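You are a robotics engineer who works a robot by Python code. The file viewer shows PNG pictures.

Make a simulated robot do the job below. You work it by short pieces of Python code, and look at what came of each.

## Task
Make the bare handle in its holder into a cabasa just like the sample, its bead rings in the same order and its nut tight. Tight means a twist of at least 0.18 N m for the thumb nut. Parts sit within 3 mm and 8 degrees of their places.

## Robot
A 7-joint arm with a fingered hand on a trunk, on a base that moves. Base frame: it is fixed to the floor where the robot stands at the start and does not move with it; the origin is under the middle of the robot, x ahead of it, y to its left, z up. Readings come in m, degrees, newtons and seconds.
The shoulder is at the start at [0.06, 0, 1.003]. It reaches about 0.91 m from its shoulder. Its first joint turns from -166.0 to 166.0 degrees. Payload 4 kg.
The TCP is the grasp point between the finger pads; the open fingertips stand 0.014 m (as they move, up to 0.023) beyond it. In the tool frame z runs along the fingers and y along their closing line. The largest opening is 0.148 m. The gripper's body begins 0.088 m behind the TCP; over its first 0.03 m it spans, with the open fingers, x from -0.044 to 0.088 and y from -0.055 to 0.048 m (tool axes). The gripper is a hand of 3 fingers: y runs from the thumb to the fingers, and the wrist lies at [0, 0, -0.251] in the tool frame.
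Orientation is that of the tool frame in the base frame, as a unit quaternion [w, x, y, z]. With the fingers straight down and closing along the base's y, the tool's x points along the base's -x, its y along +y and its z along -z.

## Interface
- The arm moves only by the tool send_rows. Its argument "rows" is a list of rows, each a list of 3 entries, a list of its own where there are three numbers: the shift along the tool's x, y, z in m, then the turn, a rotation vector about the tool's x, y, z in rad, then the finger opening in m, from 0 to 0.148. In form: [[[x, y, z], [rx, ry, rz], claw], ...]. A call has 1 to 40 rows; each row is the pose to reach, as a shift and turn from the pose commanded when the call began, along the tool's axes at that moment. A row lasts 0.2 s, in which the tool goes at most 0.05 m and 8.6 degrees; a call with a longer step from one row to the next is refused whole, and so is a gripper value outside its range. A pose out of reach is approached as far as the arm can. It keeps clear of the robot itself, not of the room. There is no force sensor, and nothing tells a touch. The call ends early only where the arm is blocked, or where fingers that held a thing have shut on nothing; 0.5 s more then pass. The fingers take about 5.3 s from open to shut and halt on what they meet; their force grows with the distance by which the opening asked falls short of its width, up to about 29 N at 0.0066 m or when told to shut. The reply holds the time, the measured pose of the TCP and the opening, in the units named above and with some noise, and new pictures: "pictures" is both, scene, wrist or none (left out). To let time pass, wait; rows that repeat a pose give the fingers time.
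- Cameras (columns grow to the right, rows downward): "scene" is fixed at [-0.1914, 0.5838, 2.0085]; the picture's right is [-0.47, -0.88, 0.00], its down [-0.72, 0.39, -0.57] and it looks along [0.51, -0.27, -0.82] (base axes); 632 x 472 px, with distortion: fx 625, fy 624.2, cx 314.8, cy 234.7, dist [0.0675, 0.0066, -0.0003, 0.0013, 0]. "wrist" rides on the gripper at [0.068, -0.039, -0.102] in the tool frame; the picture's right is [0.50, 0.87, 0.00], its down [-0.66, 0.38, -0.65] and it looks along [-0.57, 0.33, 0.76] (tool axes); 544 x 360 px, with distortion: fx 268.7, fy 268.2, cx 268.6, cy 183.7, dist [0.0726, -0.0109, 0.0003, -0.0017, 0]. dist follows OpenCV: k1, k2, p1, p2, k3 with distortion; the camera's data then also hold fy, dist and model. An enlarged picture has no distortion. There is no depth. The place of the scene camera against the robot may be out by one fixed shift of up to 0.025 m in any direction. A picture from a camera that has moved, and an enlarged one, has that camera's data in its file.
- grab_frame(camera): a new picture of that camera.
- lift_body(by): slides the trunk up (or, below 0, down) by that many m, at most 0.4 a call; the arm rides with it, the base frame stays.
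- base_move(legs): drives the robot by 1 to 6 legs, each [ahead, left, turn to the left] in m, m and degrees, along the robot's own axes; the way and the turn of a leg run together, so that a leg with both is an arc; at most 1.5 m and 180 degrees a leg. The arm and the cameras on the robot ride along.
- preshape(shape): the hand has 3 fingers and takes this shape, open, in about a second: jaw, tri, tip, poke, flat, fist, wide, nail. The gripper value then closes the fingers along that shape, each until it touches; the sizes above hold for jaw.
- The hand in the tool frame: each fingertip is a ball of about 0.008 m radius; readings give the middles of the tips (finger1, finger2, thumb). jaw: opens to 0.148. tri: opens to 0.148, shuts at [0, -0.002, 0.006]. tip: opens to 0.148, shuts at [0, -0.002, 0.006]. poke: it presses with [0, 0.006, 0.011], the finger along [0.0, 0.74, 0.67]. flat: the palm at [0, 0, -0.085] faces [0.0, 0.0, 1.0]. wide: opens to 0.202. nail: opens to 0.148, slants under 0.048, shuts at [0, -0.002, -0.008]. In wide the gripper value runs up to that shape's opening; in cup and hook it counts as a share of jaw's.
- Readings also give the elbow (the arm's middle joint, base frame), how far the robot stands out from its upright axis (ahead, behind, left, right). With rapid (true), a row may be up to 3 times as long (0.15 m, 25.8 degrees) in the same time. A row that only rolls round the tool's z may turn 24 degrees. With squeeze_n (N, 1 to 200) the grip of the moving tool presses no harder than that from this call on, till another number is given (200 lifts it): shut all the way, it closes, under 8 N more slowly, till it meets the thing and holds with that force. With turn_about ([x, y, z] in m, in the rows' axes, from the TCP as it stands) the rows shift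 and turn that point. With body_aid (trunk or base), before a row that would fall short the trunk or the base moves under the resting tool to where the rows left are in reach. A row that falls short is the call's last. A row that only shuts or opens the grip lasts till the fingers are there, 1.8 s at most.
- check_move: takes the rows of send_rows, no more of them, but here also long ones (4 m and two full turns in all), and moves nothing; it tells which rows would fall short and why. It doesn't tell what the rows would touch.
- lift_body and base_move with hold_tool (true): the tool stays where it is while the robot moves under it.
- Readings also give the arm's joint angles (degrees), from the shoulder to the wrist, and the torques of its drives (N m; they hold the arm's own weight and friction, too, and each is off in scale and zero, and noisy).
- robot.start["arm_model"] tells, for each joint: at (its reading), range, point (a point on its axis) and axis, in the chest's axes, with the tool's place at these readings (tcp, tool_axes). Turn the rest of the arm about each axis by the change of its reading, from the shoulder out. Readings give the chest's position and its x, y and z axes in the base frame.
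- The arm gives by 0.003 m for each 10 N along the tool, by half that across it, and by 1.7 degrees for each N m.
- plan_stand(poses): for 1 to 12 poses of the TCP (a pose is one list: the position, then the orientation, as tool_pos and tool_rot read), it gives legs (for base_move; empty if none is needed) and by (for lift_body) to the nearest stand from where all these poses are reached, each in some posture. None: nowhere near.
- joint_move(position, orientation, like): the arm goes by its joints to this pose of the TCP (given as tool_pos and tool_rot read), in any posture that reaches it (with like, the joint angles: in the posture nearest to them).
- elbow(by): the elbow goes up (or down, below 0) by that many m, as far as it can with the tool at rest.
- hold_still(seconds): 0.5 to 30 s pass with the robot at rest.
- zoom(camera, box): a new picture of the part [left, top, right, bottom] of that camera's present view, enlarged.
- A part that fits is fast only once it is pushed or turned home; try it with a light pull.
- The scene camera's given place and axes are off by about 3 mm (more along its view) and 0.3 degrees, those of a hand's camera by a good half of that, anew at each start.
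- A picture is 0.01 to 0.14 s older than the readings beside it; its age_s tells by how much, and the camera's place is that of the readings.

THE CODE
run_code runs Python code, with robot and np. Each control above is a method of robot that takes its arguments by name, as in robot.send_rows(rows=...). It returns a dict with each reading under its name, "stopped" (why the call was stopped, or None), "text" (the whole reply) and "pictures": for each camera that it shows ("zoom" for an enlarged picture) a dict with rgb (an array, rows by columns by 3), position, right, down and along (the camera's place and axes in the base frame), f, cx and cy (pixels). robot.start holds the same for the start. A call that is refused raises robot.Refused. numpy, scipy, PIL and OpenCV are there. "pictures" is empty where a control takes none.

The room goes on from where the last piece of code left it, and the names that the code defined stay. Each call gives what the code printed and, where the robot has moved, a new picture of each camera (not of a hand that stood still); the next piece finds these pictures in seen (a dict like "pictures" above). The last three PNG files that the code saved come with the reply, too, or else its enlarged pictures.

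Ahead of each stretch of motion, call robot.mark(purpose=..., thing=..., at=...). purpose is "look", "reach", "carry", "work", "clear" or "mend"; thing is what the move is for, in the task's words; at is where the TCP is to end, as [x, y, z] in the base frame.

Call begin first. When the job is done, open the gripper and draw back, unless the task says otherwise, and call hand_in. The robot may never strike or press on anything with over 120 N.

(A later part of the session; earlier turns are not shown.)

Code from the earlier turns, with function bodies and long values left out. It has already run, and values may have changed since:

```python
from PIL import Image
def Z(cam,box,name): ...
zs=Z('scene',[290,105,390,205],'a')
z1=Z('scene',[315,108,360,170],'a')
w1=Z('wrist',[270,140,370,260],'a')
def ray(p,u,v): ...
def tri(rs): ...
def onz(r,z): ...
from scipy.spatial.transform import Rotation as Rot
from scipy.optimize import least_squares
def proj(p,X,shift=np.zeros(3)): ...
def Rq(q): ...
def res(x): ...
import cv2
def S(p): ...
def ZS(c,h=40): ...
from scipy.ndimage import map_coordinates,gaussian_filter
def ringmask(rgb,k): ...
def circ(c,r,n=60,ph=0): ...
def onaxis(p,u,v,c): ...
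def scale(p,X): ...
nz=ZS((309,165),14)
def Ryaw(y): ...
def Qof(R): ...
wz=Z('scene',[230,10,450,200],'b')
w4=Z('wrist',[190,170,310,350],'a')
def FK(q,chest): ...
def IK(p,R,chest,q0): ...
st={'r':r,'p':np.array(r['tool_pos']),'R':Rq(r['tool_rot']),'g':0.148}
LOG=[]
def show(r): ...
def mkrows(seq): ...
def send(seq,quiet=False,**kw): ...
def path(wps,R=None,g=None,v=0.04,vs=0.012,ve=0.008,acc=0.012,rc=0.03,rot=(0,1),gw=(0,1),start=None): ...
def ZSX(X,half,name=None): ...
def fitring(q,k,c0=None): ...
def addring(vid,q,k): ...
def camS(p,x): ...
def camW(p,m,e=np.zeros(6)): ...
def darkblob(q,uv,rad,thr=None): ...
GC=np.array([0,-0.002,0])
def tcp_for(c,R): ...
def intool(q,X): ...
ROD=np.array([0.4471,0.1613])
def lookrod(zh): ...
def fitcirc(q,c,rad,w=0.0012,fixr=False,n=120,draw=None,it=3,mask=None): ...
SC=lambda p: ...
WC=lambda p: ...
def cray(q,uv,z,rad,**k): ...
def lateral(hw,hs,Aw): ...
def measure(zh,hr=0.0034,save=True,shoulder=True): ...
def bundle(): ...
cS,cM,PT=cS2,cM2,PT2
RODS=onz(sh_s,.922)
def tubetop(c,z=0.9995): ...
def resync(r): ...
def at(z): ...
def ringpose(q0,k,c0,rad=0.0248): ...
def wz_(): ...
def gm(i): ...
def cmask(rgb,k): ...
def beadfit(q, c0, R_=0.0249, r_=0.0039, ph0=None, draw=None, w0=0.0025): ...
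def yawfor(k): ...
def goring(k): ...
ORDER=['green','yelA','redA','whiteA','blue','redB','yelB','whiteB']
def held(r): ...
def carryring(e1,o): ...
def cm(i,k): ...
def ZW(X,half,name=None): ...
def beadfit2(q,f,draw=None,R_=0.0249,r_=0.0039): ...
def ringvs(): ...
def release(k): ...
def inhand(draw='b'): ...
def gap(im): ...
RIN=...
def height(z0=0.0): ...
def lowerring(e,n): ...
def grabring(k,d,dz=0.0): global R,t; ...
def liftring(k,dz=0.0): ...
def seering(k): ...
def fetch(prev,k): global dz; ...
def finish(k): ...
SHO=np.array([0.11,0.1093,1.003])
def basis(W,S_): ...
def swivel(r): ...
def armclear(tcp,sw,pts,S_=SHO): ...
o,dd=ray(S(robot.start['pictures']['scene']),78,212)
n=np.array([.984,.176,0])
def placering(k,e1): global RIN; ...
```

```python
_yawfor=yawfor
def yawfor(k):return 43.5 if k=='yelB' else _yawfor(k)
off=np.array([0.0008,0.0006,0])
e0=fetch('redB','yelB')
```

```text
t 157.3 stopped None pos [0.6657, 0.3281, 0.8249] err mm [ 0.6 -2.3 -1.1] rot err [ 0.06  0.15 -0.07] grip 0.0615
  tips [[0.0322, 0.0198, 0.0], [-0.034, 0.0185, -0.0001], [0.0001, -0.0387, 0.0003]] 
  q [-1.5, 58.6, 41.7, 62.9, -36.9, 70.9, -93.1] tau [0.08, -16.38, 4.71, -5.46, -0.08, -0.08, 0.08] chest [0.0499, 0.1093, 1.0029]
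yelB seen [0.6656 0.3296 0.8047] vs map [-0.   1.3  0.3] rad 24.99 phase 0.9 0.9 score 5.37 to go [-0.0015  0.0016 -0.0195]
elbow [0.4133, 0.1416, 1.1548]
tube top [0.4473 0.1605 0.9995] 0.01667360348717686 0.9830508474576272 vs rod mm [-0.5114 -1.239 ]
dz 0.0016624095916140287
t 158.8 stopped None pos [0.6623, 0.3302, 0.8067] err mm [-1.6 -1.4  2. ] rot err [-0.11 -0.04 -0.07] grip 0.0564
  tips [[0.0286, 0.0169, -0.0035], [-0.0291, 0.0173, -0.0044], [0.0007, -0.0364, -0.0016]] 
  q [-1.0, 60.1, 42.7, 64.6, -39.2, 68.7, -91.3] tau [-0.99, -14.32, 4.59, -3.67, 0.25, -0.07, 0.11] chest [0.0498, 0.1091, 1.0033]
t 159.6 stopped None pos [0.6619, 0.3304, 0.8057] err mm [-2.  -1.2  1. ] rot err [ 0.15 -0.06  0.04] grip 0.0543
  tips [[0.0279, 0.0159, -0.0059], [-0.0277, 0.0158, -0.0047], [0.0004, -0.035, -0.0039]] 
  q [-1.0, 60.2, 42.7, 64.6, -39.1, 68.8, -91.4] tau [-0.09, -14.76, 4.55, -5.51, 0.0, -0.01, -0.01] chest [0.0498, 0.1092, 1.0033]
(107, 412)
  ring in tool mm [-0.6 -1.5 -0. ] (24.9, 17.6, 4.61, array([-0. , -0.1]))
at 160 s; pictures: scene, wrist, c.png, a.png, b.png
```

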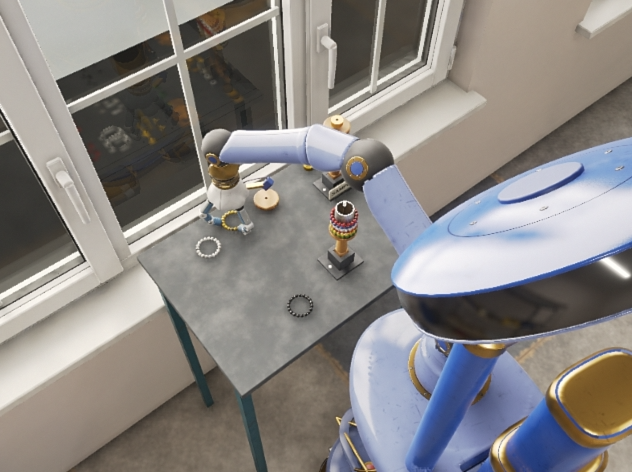

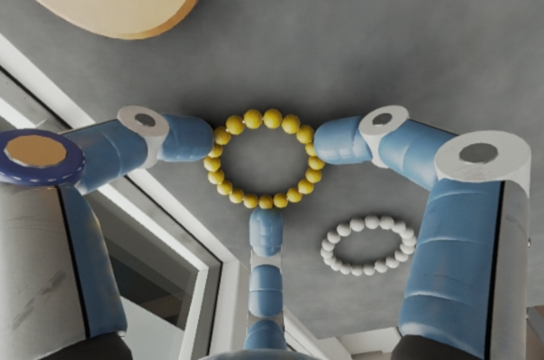

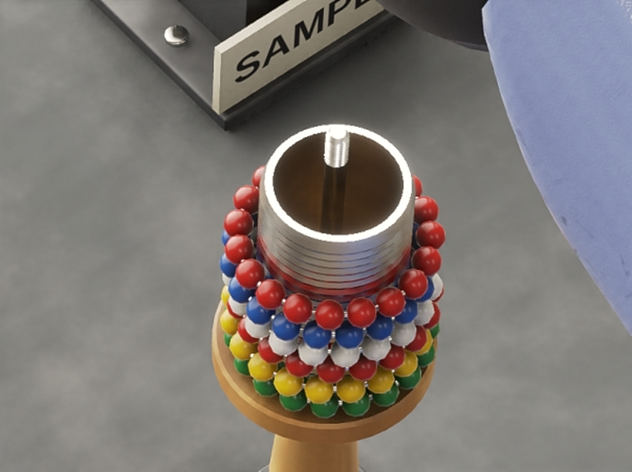

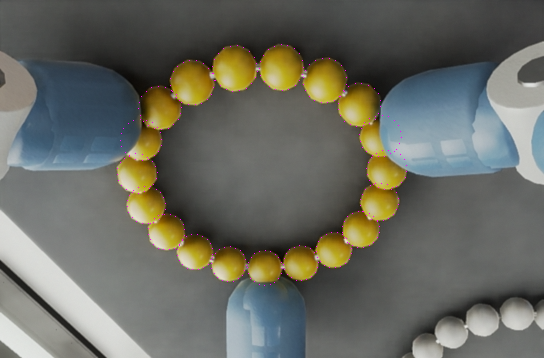

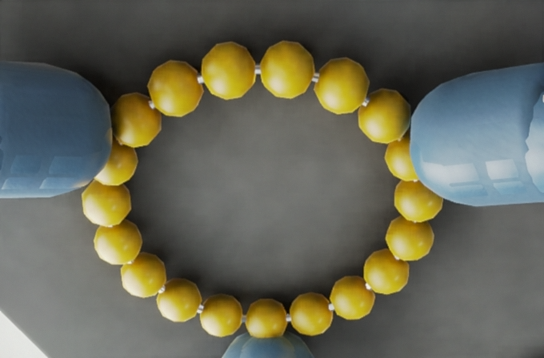

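```python
finish('yelB')
```

```text
t 161.7 stopped None pos [0.6624, 0.3328, 0.8229] err mm [-1.5  1.2  2.2] rot err [ 0.15 -0.06  0.04] grip 0.0514
  tips [[0.0277, 0.0161, -0.0056], [-0.0287, 0.0158, -0.0065], [0.0006, -0.0328, -0.0046]] 
  q [-1.0, 59.0, 43.1, 63.9, -38.3, 70.5, -91.9] tau [-0.46, -15.6, 4.75, -5.97, 0.0, 0.16, 0.0] chest [0.05, 0.1093, 1.0033]
  ring in tool mm [-0.5 -1.7  1.5] (24.55, 15.1, 4.17, array([1.3, 0.9]))
t 166.3 stopped None pos [0.4463, 0.1625, 1.0133] err mm [-1.  -0.8  0.8] rot err [-0.05 -0.25 -0.09] grip 0.0503
  tips [[0.027, 0.016, -0.0065], [-0.0266, 0.0163, -0.0069], [0.0, -0.0337, -0.0064]] 
  q [44.3, -3.7, 51.1, 112.5, 3.0, 69.7, -114.2] tau [-0.2, -3.78, -0.49, -7.07, 0.02, 0.0, 0.01] chest [0.0498, 0.1092, 1.003]
(array([0.4467, 0.1607, 1.0119]), 24.92, 15.6, 4.69, array([1.1, 0.1])) (array([0.4473, 0.161 , 1.0119]), 24.91, 15.5, 4.52, array([1.1, 0.2]))
tube in wrist [0.4466 0.1607 0.9995] 0.01669410824695045 0.8653846153846154
ring - tube mm [0.3994 0.3515] z 1.0110625172064842
t 167.9 stopped None pos [0.4463, 0.1613, 0.9863] err mm [-0.7 -1.8 -0. ] rot err [-0.05 -0.25 -0.09] grip 0.0503
  tips [[0.027, 0.016, -0.0065], [-0.0266, 0.0163, -0.0069], [0.0, -0.0337, -0.0064]] 
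  q [43.5, -1.6, 51.6, 115.9, 1.3, 65.0, -112.3] tau [-0.28, -3.7, -0.11, -7.24, 0.01, -0.05, 0.02] chest [0.0498, 0.1092, 1.003]
True
at 168 s; pictures: scene, wrist, b.png, c.png, a.png
```

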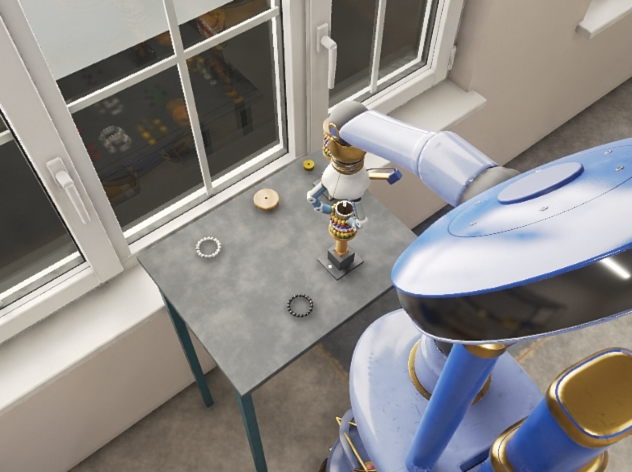

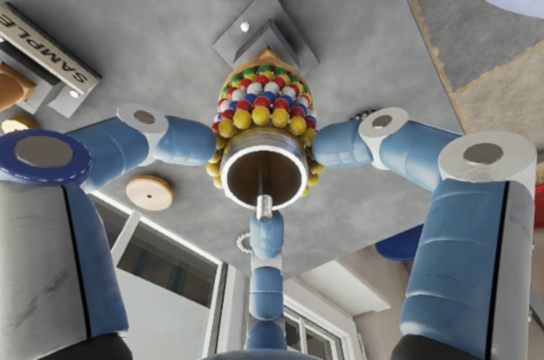

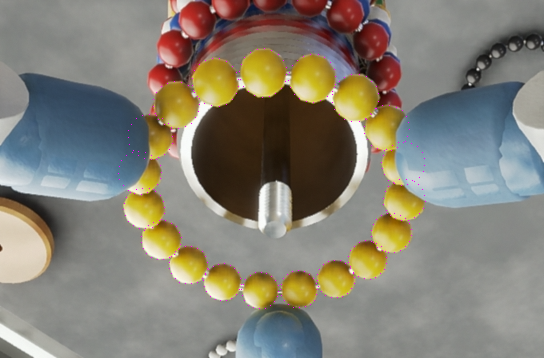

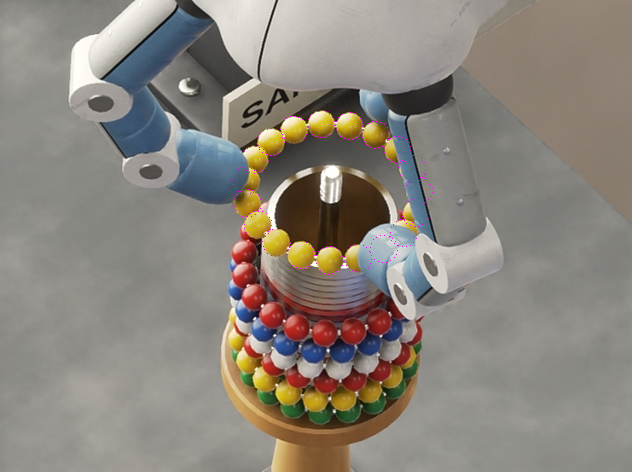

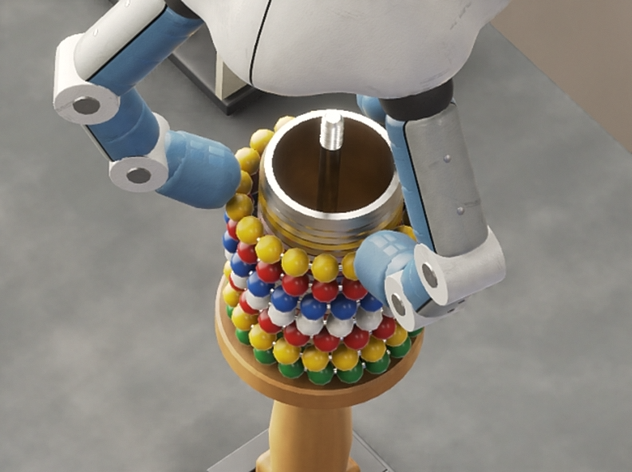

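```python
e0=fetch('yelB','whiteB')
```

```text
t 172.9 stopped None pos [0.62, 0.4154, 0.8276] err mm [-2.4  1.   1.6] rot err [0.19 0.17 0.3 ] grip 0.0619
  tips [[0.0332, 0.0195, 0.0007], [-0.0328, 0.0198, 0.0], [0.0005, -0.0381, 0.0002]] 
  q [-9.5, 58.9, 44.3, 63.6, -39.0, 71.3, -70.4] tau [-0.59, -15.41, 4.71, -5.93, -0.01, 0.1, -0.04] chest [0.0498, 0.1092, 1.0029]
whiteB seen [0.6208 0.4117 0.8047] vs map [-1.9 -0.4  0.3] rad 25.03 phase 13.7 13.7 score 6.2 to go [-0.0011 -0.0012 -0.0212]
elbow [0.4036, 0.1817, 1.1557]
tube top [0.4473 0.1605 0.9995] 0.016677861987671804 0.8173076923076923 vs rod mm [-0.503  -1.2439]
dz -3.202292075638394e-05
t 174.3 stopped None pos [0.621, 0.411, 0.8047] err mm [-0.5 -2.4  1.7] rot err [-0.19 -0.17  0.05] grip 0.0564
  tips [[0.0306, 0.0174, -0.0041], [-0.03, 0.0171, -0.0042], [-0.0004, -0.0352, -0.0021]] 
  q [-9.5, 60.1, 43.2, 65.1, -39.8, 68.7, -69.7] tau [-1.48, -12.65, 4.35, -3.38, 0.27, -0.84, 0.03] chest [0.0495, 0.1089, 1.0029]
t 175.0 stopped None pos [0.6204, 0.4129, 0.8053] err mm [-1.1 -0.5  2.3] rot err [-0.08 -0.14  0.05] grip 0.0543
  tips [[0.0282, 0.0168, -0.0052], [-0.0295, 0.0168, -0.0051], [0.0001, -0.0349, -0.0031]] 
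  q [-9.5, 60.1, 43.2, 65.2, -39.8, 68.6, -69.8] tau [-0.58, -13.55, 4.8, -4.12, 0.24, -0.32, -0.01] chest [0.0497, 0.1091, 1.0028]
(108, 413)
  ring in tool mm [-0.5 -1.5 -0.2] (24.95, 12.3, 5.08, array([ 0.1, -0.1]))
at 175 s; pictures: scene, wrist, c.png, a.png, b.png
```

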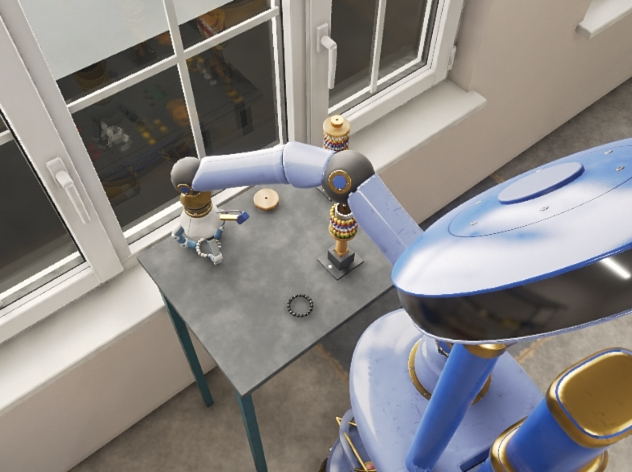

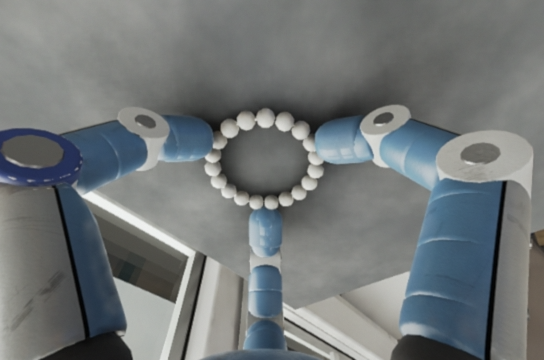

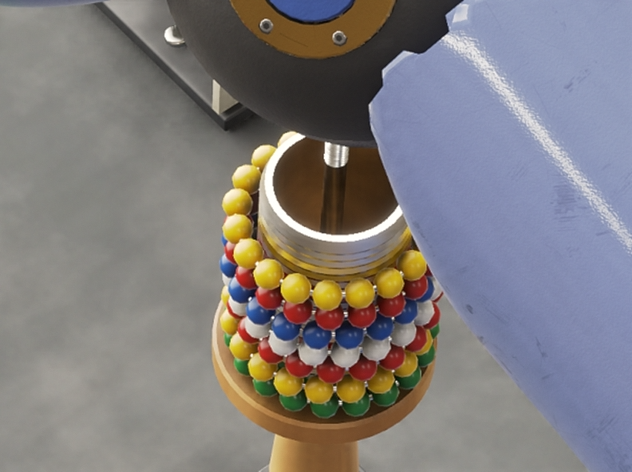

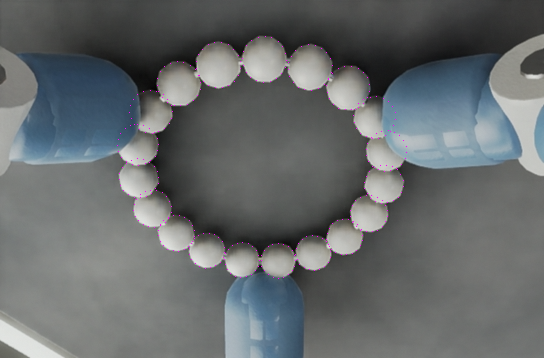

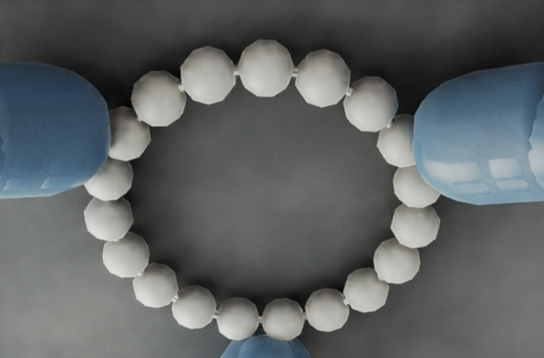

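```python
dz=0.0007
finish('whiteB')
```

```text
t 177.1 stopped None pos [0.6198, 0.4125, 0.821] err mm [-1.7 -0.9  1.3] rot err [0.11 0.03 0.08] grip 0.0512
  tips [[0.0281, 0.017, -0.0057], [-0.0277, 0.0163, -0.0061], [0.0004, -0.0329, -0.0062]] 
  q [-9.2, 58.9, 43.8, 64.7, -38.8, 70.2, -70.4] tau [-0.37, -16.14, 4.98, -5.84, 0.02, 0.19, 0.01] chest [0.05, 0.1093, 1.0029]
  ring in tool mm [-0.5 -1.3  1.6] (24.52, 9.2, 4.32, array([0.8, 0.6]))
t 181.8 stopped None pos [0.4454, 0.16, 1.0118] err mm [-2.  -3.  -0.7] rot err [-0.03  0.11  0.02] grip 0.0511
  tips [[0.0281, 0.017, -0.0057], [-0.0277, 0.0163, -0.0061], [0.0004, -0.0329, -0.0062]] 
  q [47.4, -3.8, 53.9, 112.6, 3.2, 69.7, -114.8] tau [-0.26, -3.5, -0.28, -7.25, 0.06, -0.02, -0.02] chest [0.0504, 0.1116, 1.0022]
(array([0.4477, 0.1594, 1.01  ]), 24.86, 7.9, 4.1, array([0.5, 0.1])) (array([0.447 , 0.1602, 1.01  ]), 24.9, 8.1, 4.7, array([ 0.7, -0. ]))
tube in wrist [0.448  0.1594 0.9995] 0.016542190596120297 0.9099099099099099
ring - tube mm [-0.4225 -0.131 ] z 1.0100005130453056
t 183.1 stopped None pos [0.4469, 0.1607, 0.9945] err mm [-0.8 -2.4 -0.8] rot err [-0.03  0.11  0.02] grip 0.0504
  tips [[0.0276, 0.0169, -0.006], [-0.0275, 0.0143, -0.0069], [0.0004, -0.0329, -0.0062]] 
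  q [46.9, -2.3, 54.3, 114.8, 1.9, 66.6, -113.5] tau [-0.19, -3.79, -0.18, -6.59, 0.06, -0.08, -0.03] chest [0.0505, 0.1115, 1.0022]
True
at 183 s; pictures: scene, wrist, b.png, c.png, a.png
```

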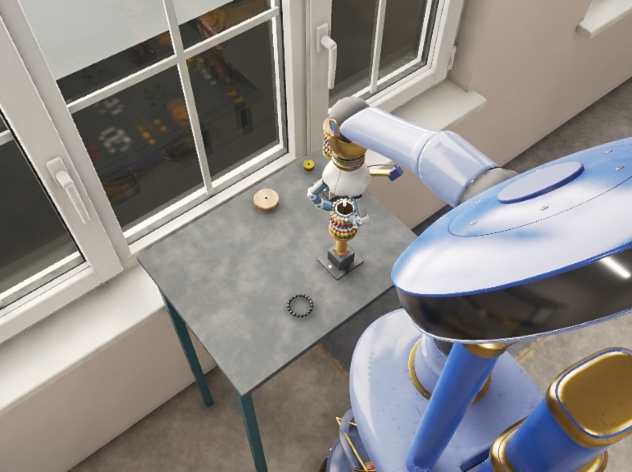

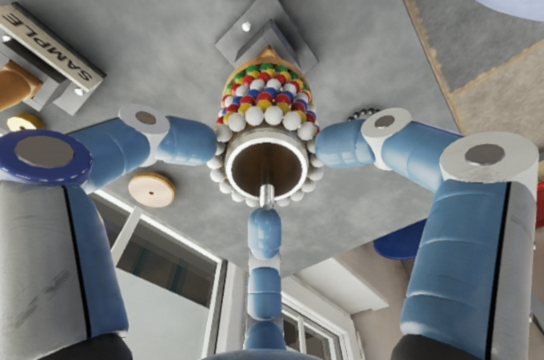

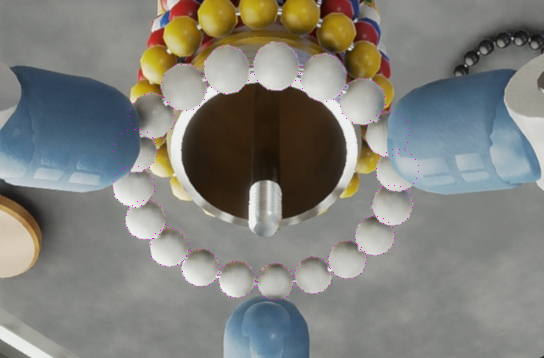

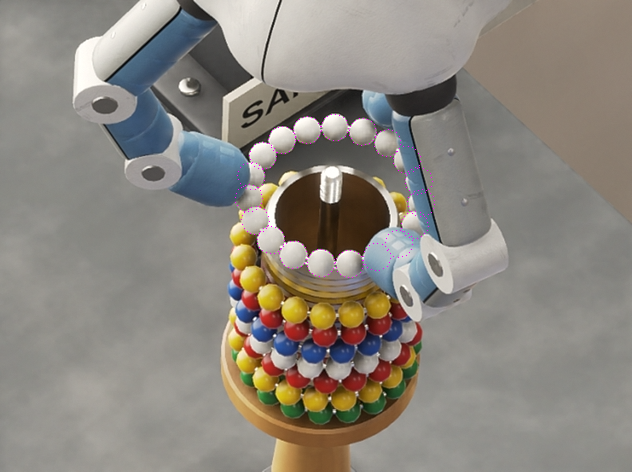

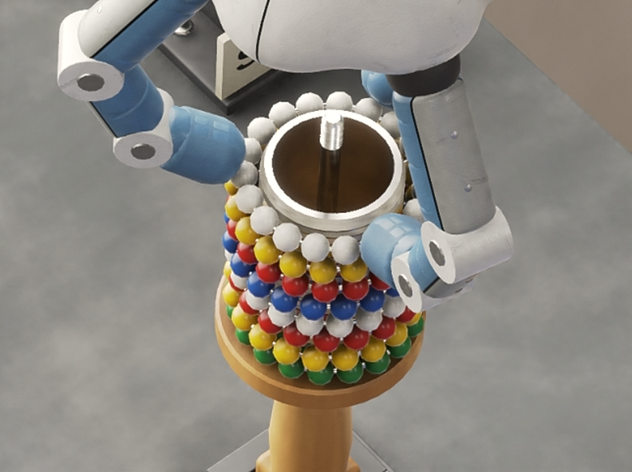

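```python
print(st['r']['text'])
c=ZS((266,199),18);q=SC(c);uv,_=darkblob(c,proj(q,[.678,.236,.819]),50);TOP=fitcirc(q,onz(ray(q,*uv),.819),.0034)[0];print(TOP)
release('whiteB')
robot.mark(purpose='reach',thing='upper wooden disc',at=[float(TOP[0]),float(TOP[1]),0.819])
r=robot.preshape(shape='jaw');st['r']=r;st['g']=0.148
R=Ryaw(30);t=tcp_for(TOP,R)+[0.0015,0.0005,0];p0=st['p'].copy();u=(t-p0)[:2];u/=np.linalg.norm(u)
r=send(path([[p0[0],p0[1],1.065],[*(p0[:2]+u*0.16),1.065],[t[0],t[1],0.96],[t[0],t[1],0.845]],g=0.076,rc=[0.022,0.04,0.05],ve=0.006));print(r['elbow'])
q0=ZW(TOP,70,'a');q=WC(q0);uv,_=darkblob(q0,proj(q,TOP),45);X=fitcirc(q,onz(ray(q,*uv),.819),.0034)[0];print(X,q0['tR']@(intool(q0,X)-GC),fitcirc(q,X,.028,w=.001))
c=ZSX([ROD[0],ROD[1],0.975],30,'c');tubetop(c)
```

```text
time: 183.1
tool_pos: [0.4469, 0.1607, 0.9945]
tool_rot: [-0.001, -0.259, 0.966, 0.0]
grip_width: 0.0504
shape: nail
fingertips: [[0.0276, 0.0169, -0.006], [-0.0275, 0.0143, -0.0069], [0.0004, -0.0329, -0.0062]]
joint angles: [46.9, -2.3, 54.3, 114.8, 1.9, 66.6, -113.5]
joint torques: [-0.19, -3.79, -0.18, -6.59, 0.06, -0.08, -0.03]
elbow: [0.1386, 0.1242, 1.3399]
joints allow a turn about the tool's z of: [350.0, -60.0]
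trunk travel left (down, up): [-0.438, 0.152]
robot x, y, heading: [0.0557, 0.1076, 0.0]
stands out: [0.445, 0.336, 0.336, 0.31]
chest position: [0.0505, 0.1115, 1.0022]
chest axes: [[1.0, 0.0, -0.0001], [0.0, 1.0, 0.0], [0.0001, 0.0, 1.0]]
[0.6784 0.2366 0.819 ]
t 188.7 stopped None pos [0.6769, 0.2383, 0.8439] err mm [-2.  -0.5 -1.1] rot err [-0.03  0.11  0.02] grip 0.0766
  tips [[0.0388, 0.021, 0.0055], [-0.0388, 0.0228, 0.0061], [0.0, -0.047, 0.0065]] 
  q [10.4, 55.6, 45.3, 67.8, -38.3, 71.2, -86.4] tau [0.11, -15.45, 5.02, -5.1, -0.04, -0.08, 0.06] chest [0.0504, 0.1116, 1.0019]
[0.4004, 0.0838, 1.1714]
[0.6776 0.2354 0.819 ] [-0.0003 -0.0008 -0.0244] (array([0.6777, 0.2356, 0.819 ]), np.float64(0.027882387893875843), 0.8272727272727273)
tube top [0.4473 0.1605 0.9995] 0.016679245013230738 0.9747899159663865 vs rod mm [-0.514  -1.2401]
at 189 s; pictures: scene, wrist, a.png, c.png
```

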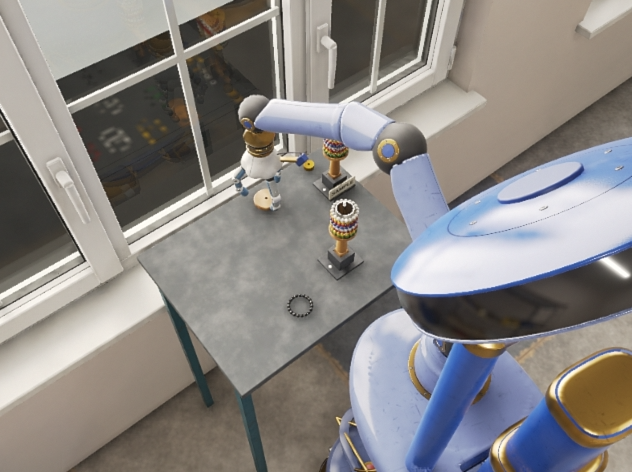

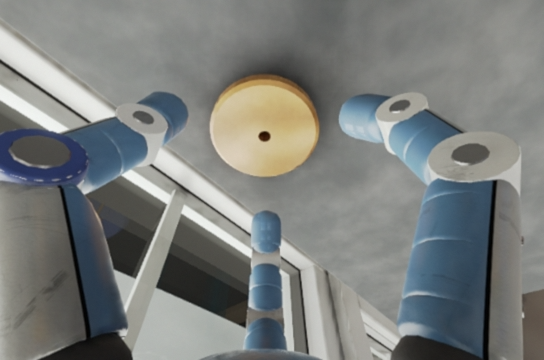

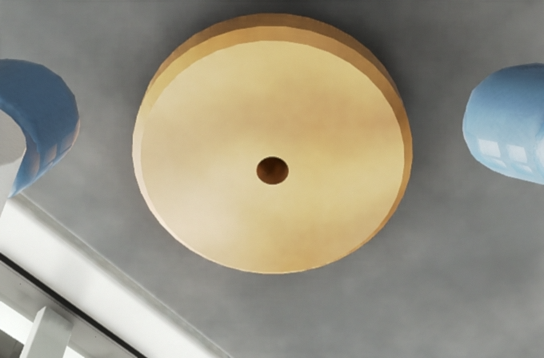

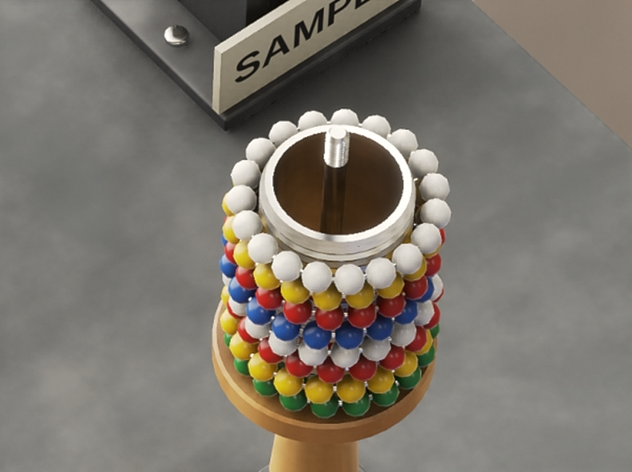

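```python
t=st['p']+[-0.0002,-0.0006,0]
r=send([(at(0.835),R,0.074),(at(0.826),R,0.071),(at(0.8205),R,0.068),(at(0.8188),R,0.068),(at(0.8188),R,0.048)],squeeze_n=12)
def holeinhand(z=-0.0008):
    q0=ZW(np.array(st['r']['tool_pos']),70,'a');q=WC(q0);g=q0['tp']+q0['tR']@np.array([0,-.001,z]);uv,_=darkblob(q0,proj(q,g),50);X=fitcirc(q,onz(ray(q,*uv),g[2]),.0034)[0];e=intool(q0,X);print('  hole in tool',e*1e3);return e
h0=holeinhand()
robot.mark(purpose='carry',thing='upper wooden disc',at=[0.4478,0.1617,1.008])
assert 0.052<r['grip_width']<0.062
H=np.array([*RODS[:2],1.0445])-R@np.array([h0[0],h0[1],0])+[0.001,0.0016,0]
p0=st['p'].copy();u=(p0-H)[:2];u/=np.linalg.norm(u)
r=send(path([[p0[0],p0[1],0.93],[*(H[:2]+u*0.12),1.07],[*H[:2],1.07],H],rc=[0.05,0.05,0.02],v=0.035,vs=0.004,ve=0.003,acc=0.006))
st['hole']=holeinhand()
d=measure(1.0455,shoulder=False)
```

```text
t 191.1 stopped None pos [0.677, 0.2362, 0.8177] err mm [-1.7 -2.  -1.1] rot err [-0.03  0.11  0.02] grip 0.0543
  tips [[0.0299, 0.0168, 0.0049], [-0.0297, 0.0176, 0.0049], [-0.0008, -0.0351, 0.0061]] 
  q [10.3, 57.3, 44.2, 69.1, -39.2, 68.2, -85.8] tau [-0.19, -15.64, 5.18, -5.66, -0.02, 0.05, 0.06] chest [0.0505, 0.1116, 1.0019]
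  hole in tool [-1.0508 -0.4166 -0.8016]
t 194.9 stopped None pos [0.4455, 0.163, 1.0449] err mm [-2.2 -0.1  0.4] rot err [-0.03  0.11  0.02] grip 0.0537
  tips [[0.0288, 0.0171, 0.0049], [-0.0293, 0.0168, 0.0058], [-0.0008, -0.0351, 0.0061]] 
  q [52.6, -6.3, 57.2, 107.8, 5.4, 75.7, -117.0] tau [-0.66, -2.01, -0.54, -7.29, -0.07, -0.05, 0.07] chest [0.0504, 0.1116, 1.0018]
  hole in tool [-1.174  -0.3022 -0.8028]
   circ [0.4464 0.1635 1.0455] 6.87 1.0
   circ [0.4474 0.1618 1.0455] 6.78 1.0
hole dir in tool [-67.3282  37.3475 100.    ]
hole - rod mm [-1.9247  0.9906] z 1.04770229249996
at 195 s; pictures: scene, wrist, a.png, b.png, c.png
```

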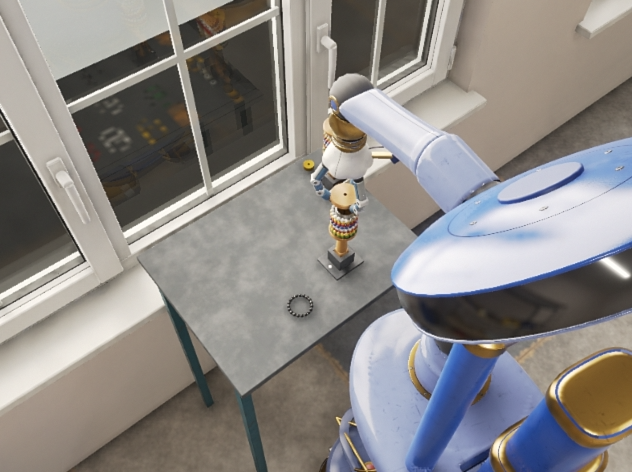

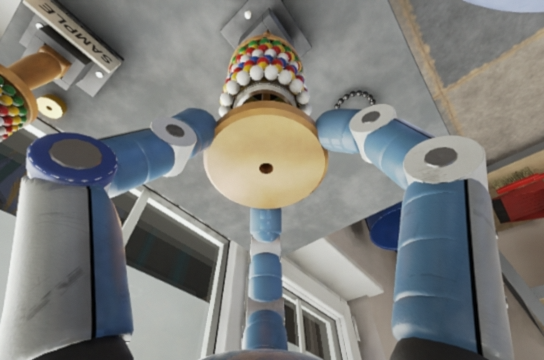

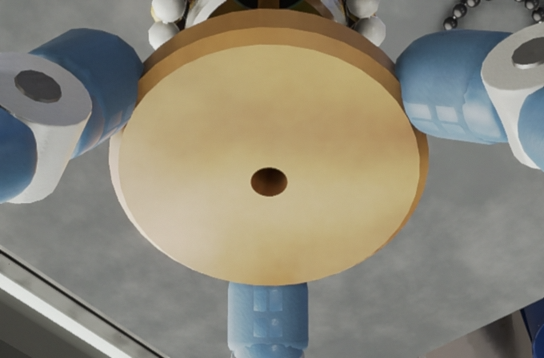

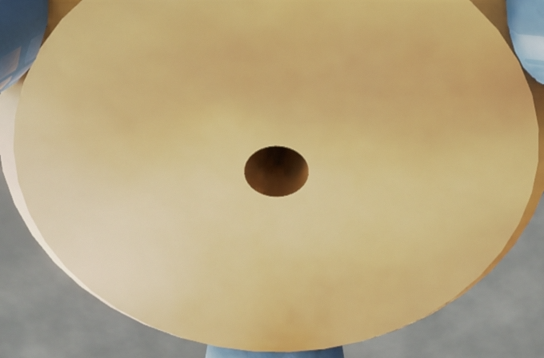

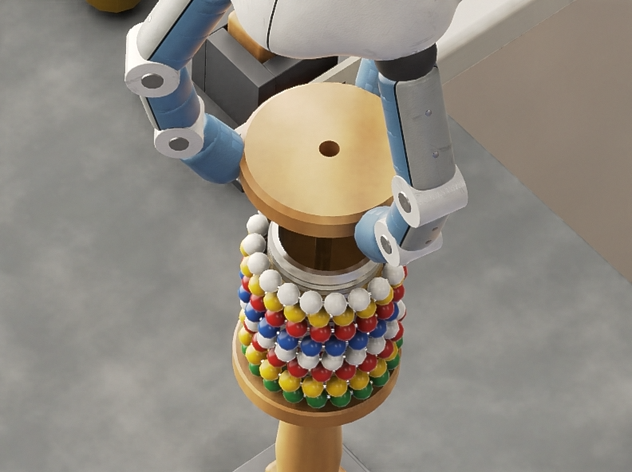

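```python
def fitcirc3(q,c,rad,w=0.001,n=180,draw=None):
    # free tilt, fixed height
    img=gaussian_filter(q['rgb'].astype(float),(0.8,0.8,0));x=np.array([c[0],c[1],rad,0,0.]);a=np.arange(n)*2*np.pi/n;D0=np.stack([np.cos(a),np.sin(a),0*a],1)
    for k in range(4):
        Rm=Rot.from_rotvec([x[3],x[4],0]).as_matrix();ts=np.linspace(-w,w,41);P=np.array([x[0],x[1],c[2]])+(D0@Rm.T)[:,None]*(x[2]+ts)[None,:,None];uv=proj(q,P)
        pr=np.stack([map_coordinates(img[...,j],[uv[...,1],uv[...,0]],order=3,mode='nearest') for j in range(3)],-1)
        i=np.linalg.norm(np.gradient(pr,axis=1),axis=2).argmax(1);E=P[np.arange(n),i][(i>0)&(i<40)]-q['position']
        def rs(x):
            nn=Rot.from_rotvec([x[3],x[4],0]).as_matrix()[:,2];cc=np.array([x[0],x[1],c[2]])-q['position'];return (np.linalg.norm(E*((cc@nn)/(E@nn))[:,None]-cc,axis=1)-x[2])*1e3
        f=least_squares(rs,x,loss='cauchy',f_scale=0.1,x_scale=[1e-3,1e-3,1e-3,.03,.03]);x=f.x;w*=0.75
    return np.array([x[0],x[1],c[2]]),x[2],np.degrees(x[3:]),np.mean(abs(f.fun)<.2)
q0=ZW(np.array(r['tool_pos']),70);q=WC(q0);print(fitcirc3(q,q0['tp']+q0['tR']@st['hole'],.0279))
c=ZSX([ROD[0],ROD[1],1.04],25);print(fitcirc3(SC(c),np.array([.4474,.1618,1.0455]),.0279))
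va=ZW([*RODS[:2],0.97],30);q=WC(va);im=cv2.resize((255*(va['rgb']/255.)**0.6).astype(np.uint8),None,fx=2,fy=2,interpolation=cv2.INTER_CUBIC)
for z in np.arange(0.93,1.0,0.002):
    u=proj(q,[*RODS[:2],z])*2+.5;cv2.circle(im,(int(u[0]),int(u[1])),1,(255,0,255),-1)
Image.fromarray(im).save('a.png');print(scale(q,[*RODS[:2],.97])/2)
```

```text
(array([0.4464, 0.1636, 1.0453]), np.float64(0.028009399664104307), array([-0.3611, -0.0651]), np.float64(0.9011627906976745))
(array([0.4477, 0.1619, 1.0455]), np.float64(0.02775086363711642), array([-0.1405, -1.4862]), np.float64(0.7947019867549668))
5.705570231032933e-05
at 195 s; pictures: a.png
```

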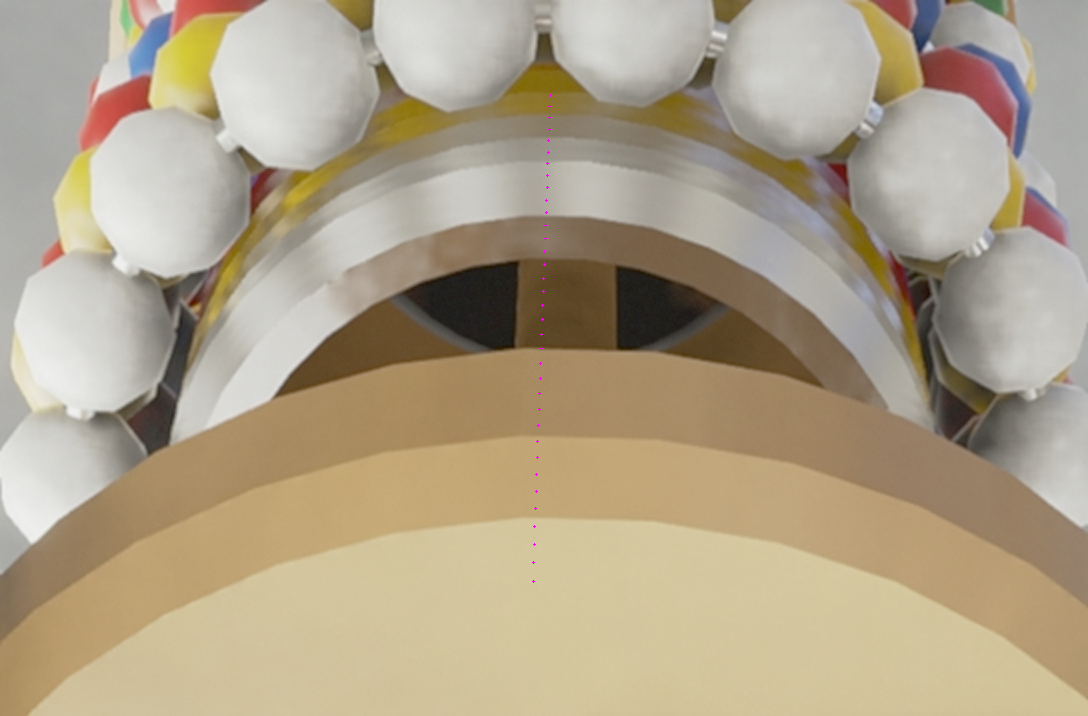

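```python
p0=st['p'].copy()
r=send([(p0+[0.0006,-0.0002,-z],R,0.048) for z in (0.003,0.006,0.009,0.012)])
holeinhand();d=measure(1.034,shoulder=False)
```

```text
t 196.0 stopped None pos [0.4477, 0.1608, 1.0327] err mm [-0.6 -2.1  0.2] rot err [-0.03  0.11  0.02] grip 0.054
  tips [[0.0288, 0.0171, 0.0049], [-0.0293, 0.0168, 0.0058], [-0.0008, -0.0351, 0.0061]] 
  q [52.2, -5.1, 57.7, 109.4, 4.5, 73.5, -116.1] tau [-0.34, -2.76, -0.86, -6.96, 0.04, -0.07, 0.0] chest [0.0503, 0.1117, 1.0018]
  hole in tool [-1.1486 -0.3125 -0.8023]
   circ [0.448  0.1631 1.034 ] 6.82 1.0
   circ [0.4485 0.1621 1.034 ] 6.77 1.0
hole dir in tool [-67.3507  37.3871 100.    ]
hole - rod mm [-0.0961  0.8496] z 1.0351904675348003
at 196 s; pictures: scene, wrist, a.png, b.png, c.png
```

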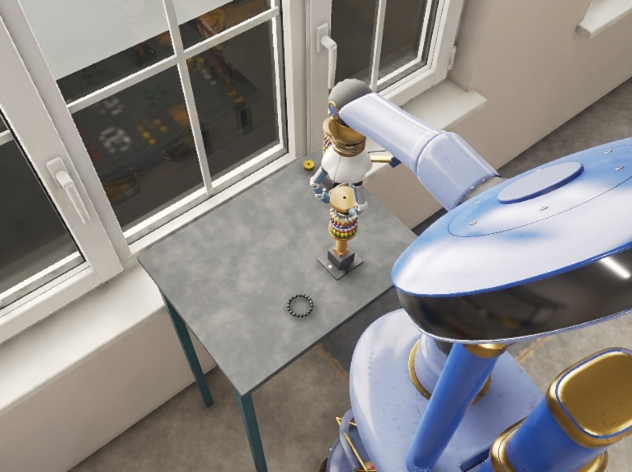

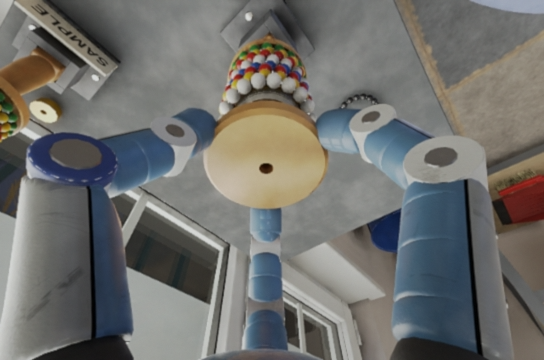

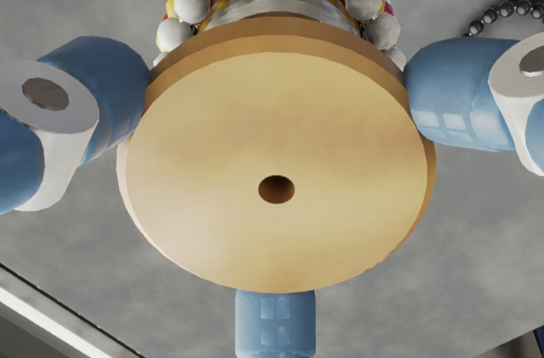

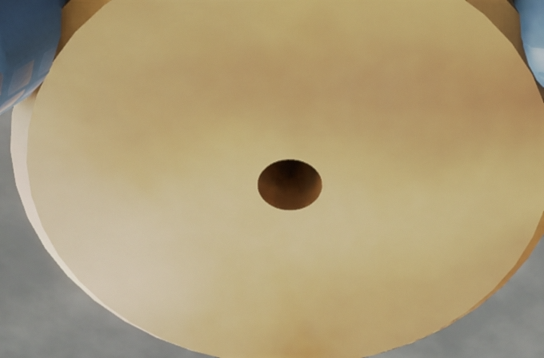

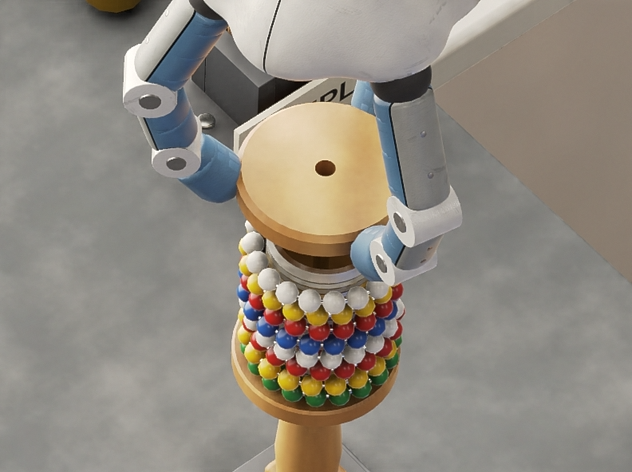

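```python
p0=st['p'].copy()
r=send([(p0+[-0.0002,-0.0005,-z],R,0.048) for z in (0.005,0.011,0.016,0.020,0.0235,0.0265)])
c=ZSX([ROD[0],ROD[1],0.985],30,'c');print(fitcirc3(SC(c),np.array([.4476,.1614,1.009]),.0279))
vb=ZW([*RODS[:2],1.005],70,'b')
```

```text
t 197.6 stopped None pos [0.4464, 0.161, 1.0081] err mm [-1.7 -1.4  2.1] rot err [0.11 0.03 0.02] grip 0.054
  tips [[0.0288, 0.0171, 0.0049], [-0.0303, 0.0172, 0.0049], [0.0004, -0.0342, 0.0049]] 
  q [51.5, -3.5, 58.1, 113.0, 3.1, 68.9, -114.7] tau [-0.42, -1.98, -0.32, -4.09, 0.07, -0.05, 0.0] chest [0.0501, 0.1116, 1.0019]
(array([0.4487, 0.1611, 1.009 ]), np.float64(0.028126940776637372), array([-0.6325,  0.0175]), np.float64(0.8439716312056738))
at 198 s; pictures: scene, wrist, c.png, b.png
```

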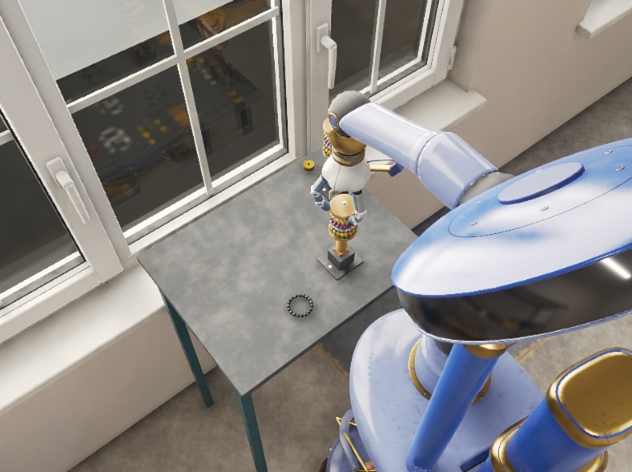

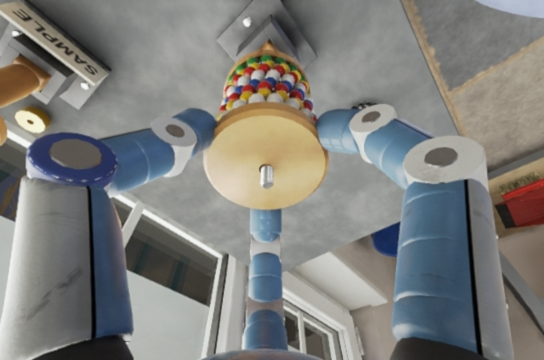

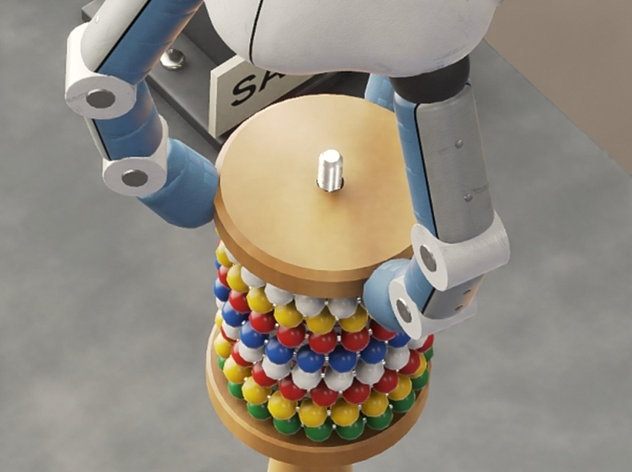

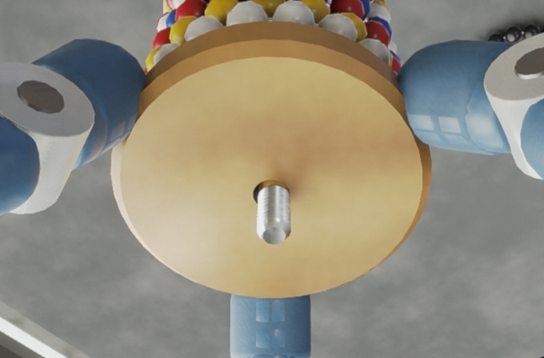

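```python
N=SC(nz);NUT=onz(ray(N,319,219),0.8185);V=np.array([onz(ray(N,*u),0.8185)-NUT for u in [(312,152),(357,157),(393,180),(409,214),(400,249),(371,276),(326,287),(280,282),(245,259),(229,225),(238,190),(269,164)]])
print('nut',NUT,np.degrees(np.arctan2(V[:,1],V[:,0]))%30,np.linalg.norm(V,axis=1).mean())
qn0=ZW(NUT,30,'a');qn=WC(qn0);uv,_=darkblob(qn0,proj(qn,NUT),30);print('nut tri',tri([ray(qn,*uv),ray(N,319,219)]))
Q=SC(z1);P=[onz(ray(SC(zs),u,v),.8068) for u,v in [(187,367),(272,449),(389,374)]];SAM=(P[0]+P[2])/2;print('sample',SAM,'nut top',onaxis(Q,312,88,SAM))
print('sample nut tri',tri([ray(Q,312,88),ray(camW(w1,cM),282,324)]))
cs_=fitcirc3(Q,np.array([*SAM[:2],1.008]),.0279,w=.0015);print(cs_,onaxis(Q,*proj(Q,cs_[0]),SAM))
W=SC(wz);n=np.array([.984,.176,0])
for a,b in (((272,35),(222,333)),((293,190),(246,158))):X,e=tri([ray(W,*a),ray(w4,*b)]);print(X,e[0])
def handpts():
    P=[]
    for z in (-0.088,-0.11,-0.136):
        P+=[[x,y,z,0] for x in np.linspace(-.044,.044,9) for y in np.linspace(-.048,.048,9)]
    P+=[[0,0,z,.038] for z in np.linspace(-.15,-.25,6)]+[[.068,-.039,-.102,.024],[.075,-.043,-.115,.022]]
    for a in (30,150,270):
        u=np.array([np.cos(np.radians(a)),np.sin(np.radians(a))])
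        P+=[[*(u*rr),z,.011] for rr,z in ((.029,.006),(.045,-.012),(.052,-.027),(.057,-.042),(.046,-.065))]
    return np.array(P)
HP=handpts()
def cyl(X,c,r_,z0,z1):
    dr=np.linalg.norm(X[:,:2]-c[:2],axis=1)-r_;dz_=np.maximum(z0-X[:,2],X[:,2]-z1);return np.where((dr<0)&(dz_<0),np.maximum(dr,dz_),np.hypot(np.maximum(dr,0),np.maximum(dz_,0)))
def clear(p,R):
    X=p+HP[:,:3]@R.T;rr=HP[:,3]
    return np.round(1e3*np.array([(cyl(X,SAM,.03,.92,1.026)-rr).min(),(cyl(X,SAM,.03,.8,.846)-rr).min(),(cyl(X,RODS,.03,.92,1.01)-rr).min(),(0.84-X@n-rr).min()]))
RN=Ryaw(-159.5);TN=tcp_for([*NUT[:2],0.845],RN)+[0.0015+0.003,0.001+0.002,0]
p0=st['p'].copy()
def plan(wps,y0,y1,g,rot,**k):
    seq=path(wps,g=g,**k);P=np.array([k['start'][0] if 'start' in k else st['p']]+[s[0] for s in seq]);s=np.cumsum(np.linalg.norm(np.diff(P,axis=0),axis=1));u=np.clip((s/s[-1]-rot[0])/(rot[1]-rot[0]),0,1)
    return [(a[0],Ryaw(y0+(y1-y0)*b),a[2]) for a,b in zip(seq,u)]
seqN=plan([[p0[0],p0[1],1.06],[0.58,0.21,1.06],[0.70,0.19,0.88],TN+[0,0.03,0.003],TN],30,-159.5,0.042,(0.02,0.84),v=0.0175,rc=[0.02,0.06,0.05,0.015],vs=0.01,ve=0.005,acc=0.006,gw=(0.15,0.7))
print(len(seqN))
for p,R_,g in seqN:print(p,clear(p,R_),armclear(p,35,[[*SAM[:2],1.026],[*RODS[:2],1.021]])[1])
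pg=tcp_for([*NUT[:2],0.819],RN);print(clear(pg,RN),armclear(pg,35,[[*SAM[:2],1.026]]))
```

```text
nut [0.7256 0.0957 0.8185] [6.499  7.0321 6.6577 5.9566 5.7477 6.5535 6.4327 6.8124 7.3431 6.792
 6.5039 6.46  ] 0.014122777919322127
nut tri (array([0.7258, 0.0956, 0.819 ]), [array([-0.0003,  0.0002, -0.0003]), array([ 0.0003, -0.0002,  0.0003])])
sample [0.6486 0.0659 0.8068] nut top (np.float64(1.0255262175665814), array([ 0.0002,  0.0002, -0.    ]))
sample nut tri (array([0.649 , 0.0654, 1.0256]), [array([ 0.0003, -0.    ,  0.0003]), array([-0.0003,  0.    , -0.0003])])
(array([0.6498, 0.0649, 1.008 ]), np.float64(0.02809031956813555), array([-0.0349, -0.31  ]), np.float64(0.8269230769230769)) (np.float64(1.0094609070642586), array([0.0002, 0.0002, 0.    ]))
[ 0.8534 -0.009   1.1053] [-0.0005  0.0004 -0.0009]
[ 0.82   -0.0165  0.946 ] [-0.0001  0.     -0.0001]
30
[0.4481 0.1624 1.019 ] [143. 227.  -8. 314.] [0.33, 0.249]
[0.4481 0.1624 1.036 ] [152. 241.   9. 316.] [0.343, 0.266]
[0.451  0.1635 1.0525] [159. 254.  26. 308.] [0.354, 0.283]
[0.4648 0.1684 1.0599] [154. 255.  33. 290.] [0.354, 0.29]
[0.4809 0.1742 1.06  ] [147. 250.  33. 271.] [0.348, 0.29]
[0.497  0.1801 1.06  ] [135. 243.  35. 252.] [0.342, 0.289]
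[0.513  0.1859 1.06  ] [125. 237.  40. 234.] [0.338, 0.288]
[0.5291 0.1916 1.0598] [116. 232.  47. 218.] [0.333, 0.286]
[0.5453 0.1968 1.0579] [107. 226.  55. 203.] [0.328, 0.283]
[0.5613 0.201  1.0535] [ 99. 219.  64. 188.] [0.321, 0.277]
[0.5764 0.2039 1.0462] [ 90. 210.  70. 174.] [0.312, 0.27]
[0.5902 0.2054 1.0363] [ 81. 199.  74. 163.] [0.3, 0.261]
[0.6024 0.2055 1.0243] [ 71. 185.  78. 155.] [0.287, 0.252]
[0.6128 0.2045 1.0108] [ 62. 171.  82. 150.] [0.274, 0.242]
[0.6223 0.203  0.9966] [ 52. 156.  86. 142.] [0.259, 0.233]
[0.6317 0.2014 0.9824] [ 45. 142.  93. 127.] [0.245, 0.223]
[0.6412 0.1998 0.9683] [ 41. 128. 104. 114.] [0.231, 0.214]
[0.6506 0.1982 0.9541] [ 37. 115. 117. 102.] [0.218, 0.205]
[0.66   0.1967 0.9399] [ 35. 103. 122.  91.] [0.205, 0.196]
[0.6695 0.1951 0.9258] [ 33.  92. 129.  81.] [0.192, 0.187]
[0.679  0.193  0.9117] [ 33.  82. 139.  71.] [0.179, 0.178]
[0.6884 0.189  0.898 ] [ 31.  73. 149.  61.] [0.165, 0.169]
[0.6978 0.1825 0.8853] [ 29.  62. 161.  47.] [0.151, 0.162]
[0.7065 0.1731 0.8741] [ 25.  51. 172.  31.] [0.137, 0.156]
[0.7142 0.1607 0.8653] [ 20.  40. 180.  21.] [0.124, 0.152]
[0.7211 0.1468 0.8581] [ 18.  30. 186.  17.] [0.111, 0.15]
[0.7276 0.1325 0.8513] [ 18.  23. 192.  13.] [0.099, 0.148]
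[0.7307 0.1165 0.8471] [ 15.  18. 195.  13.] [0.089, 0.15]
[0.7308 0.1039 0.8457] [ 14.  15. 197.  15.] [0.084, 0.154]
[0.7308 0.0969 0.845 ] [ 14.  15. 198.  16.] [0.082, 0.157]
[  9.   5. 194.  21.] (array([0.4129, 0.0336, 1.1339]), [0.061])
at 198 s; pictures: a.png
```

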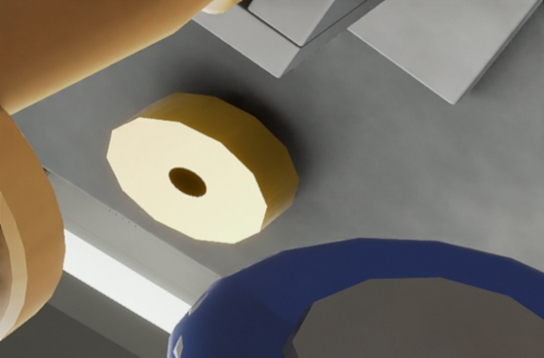

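```python
ww=Z('scene',[100,40,480,290],'a')
```

```text
at 198 s; pictures: a.png
```

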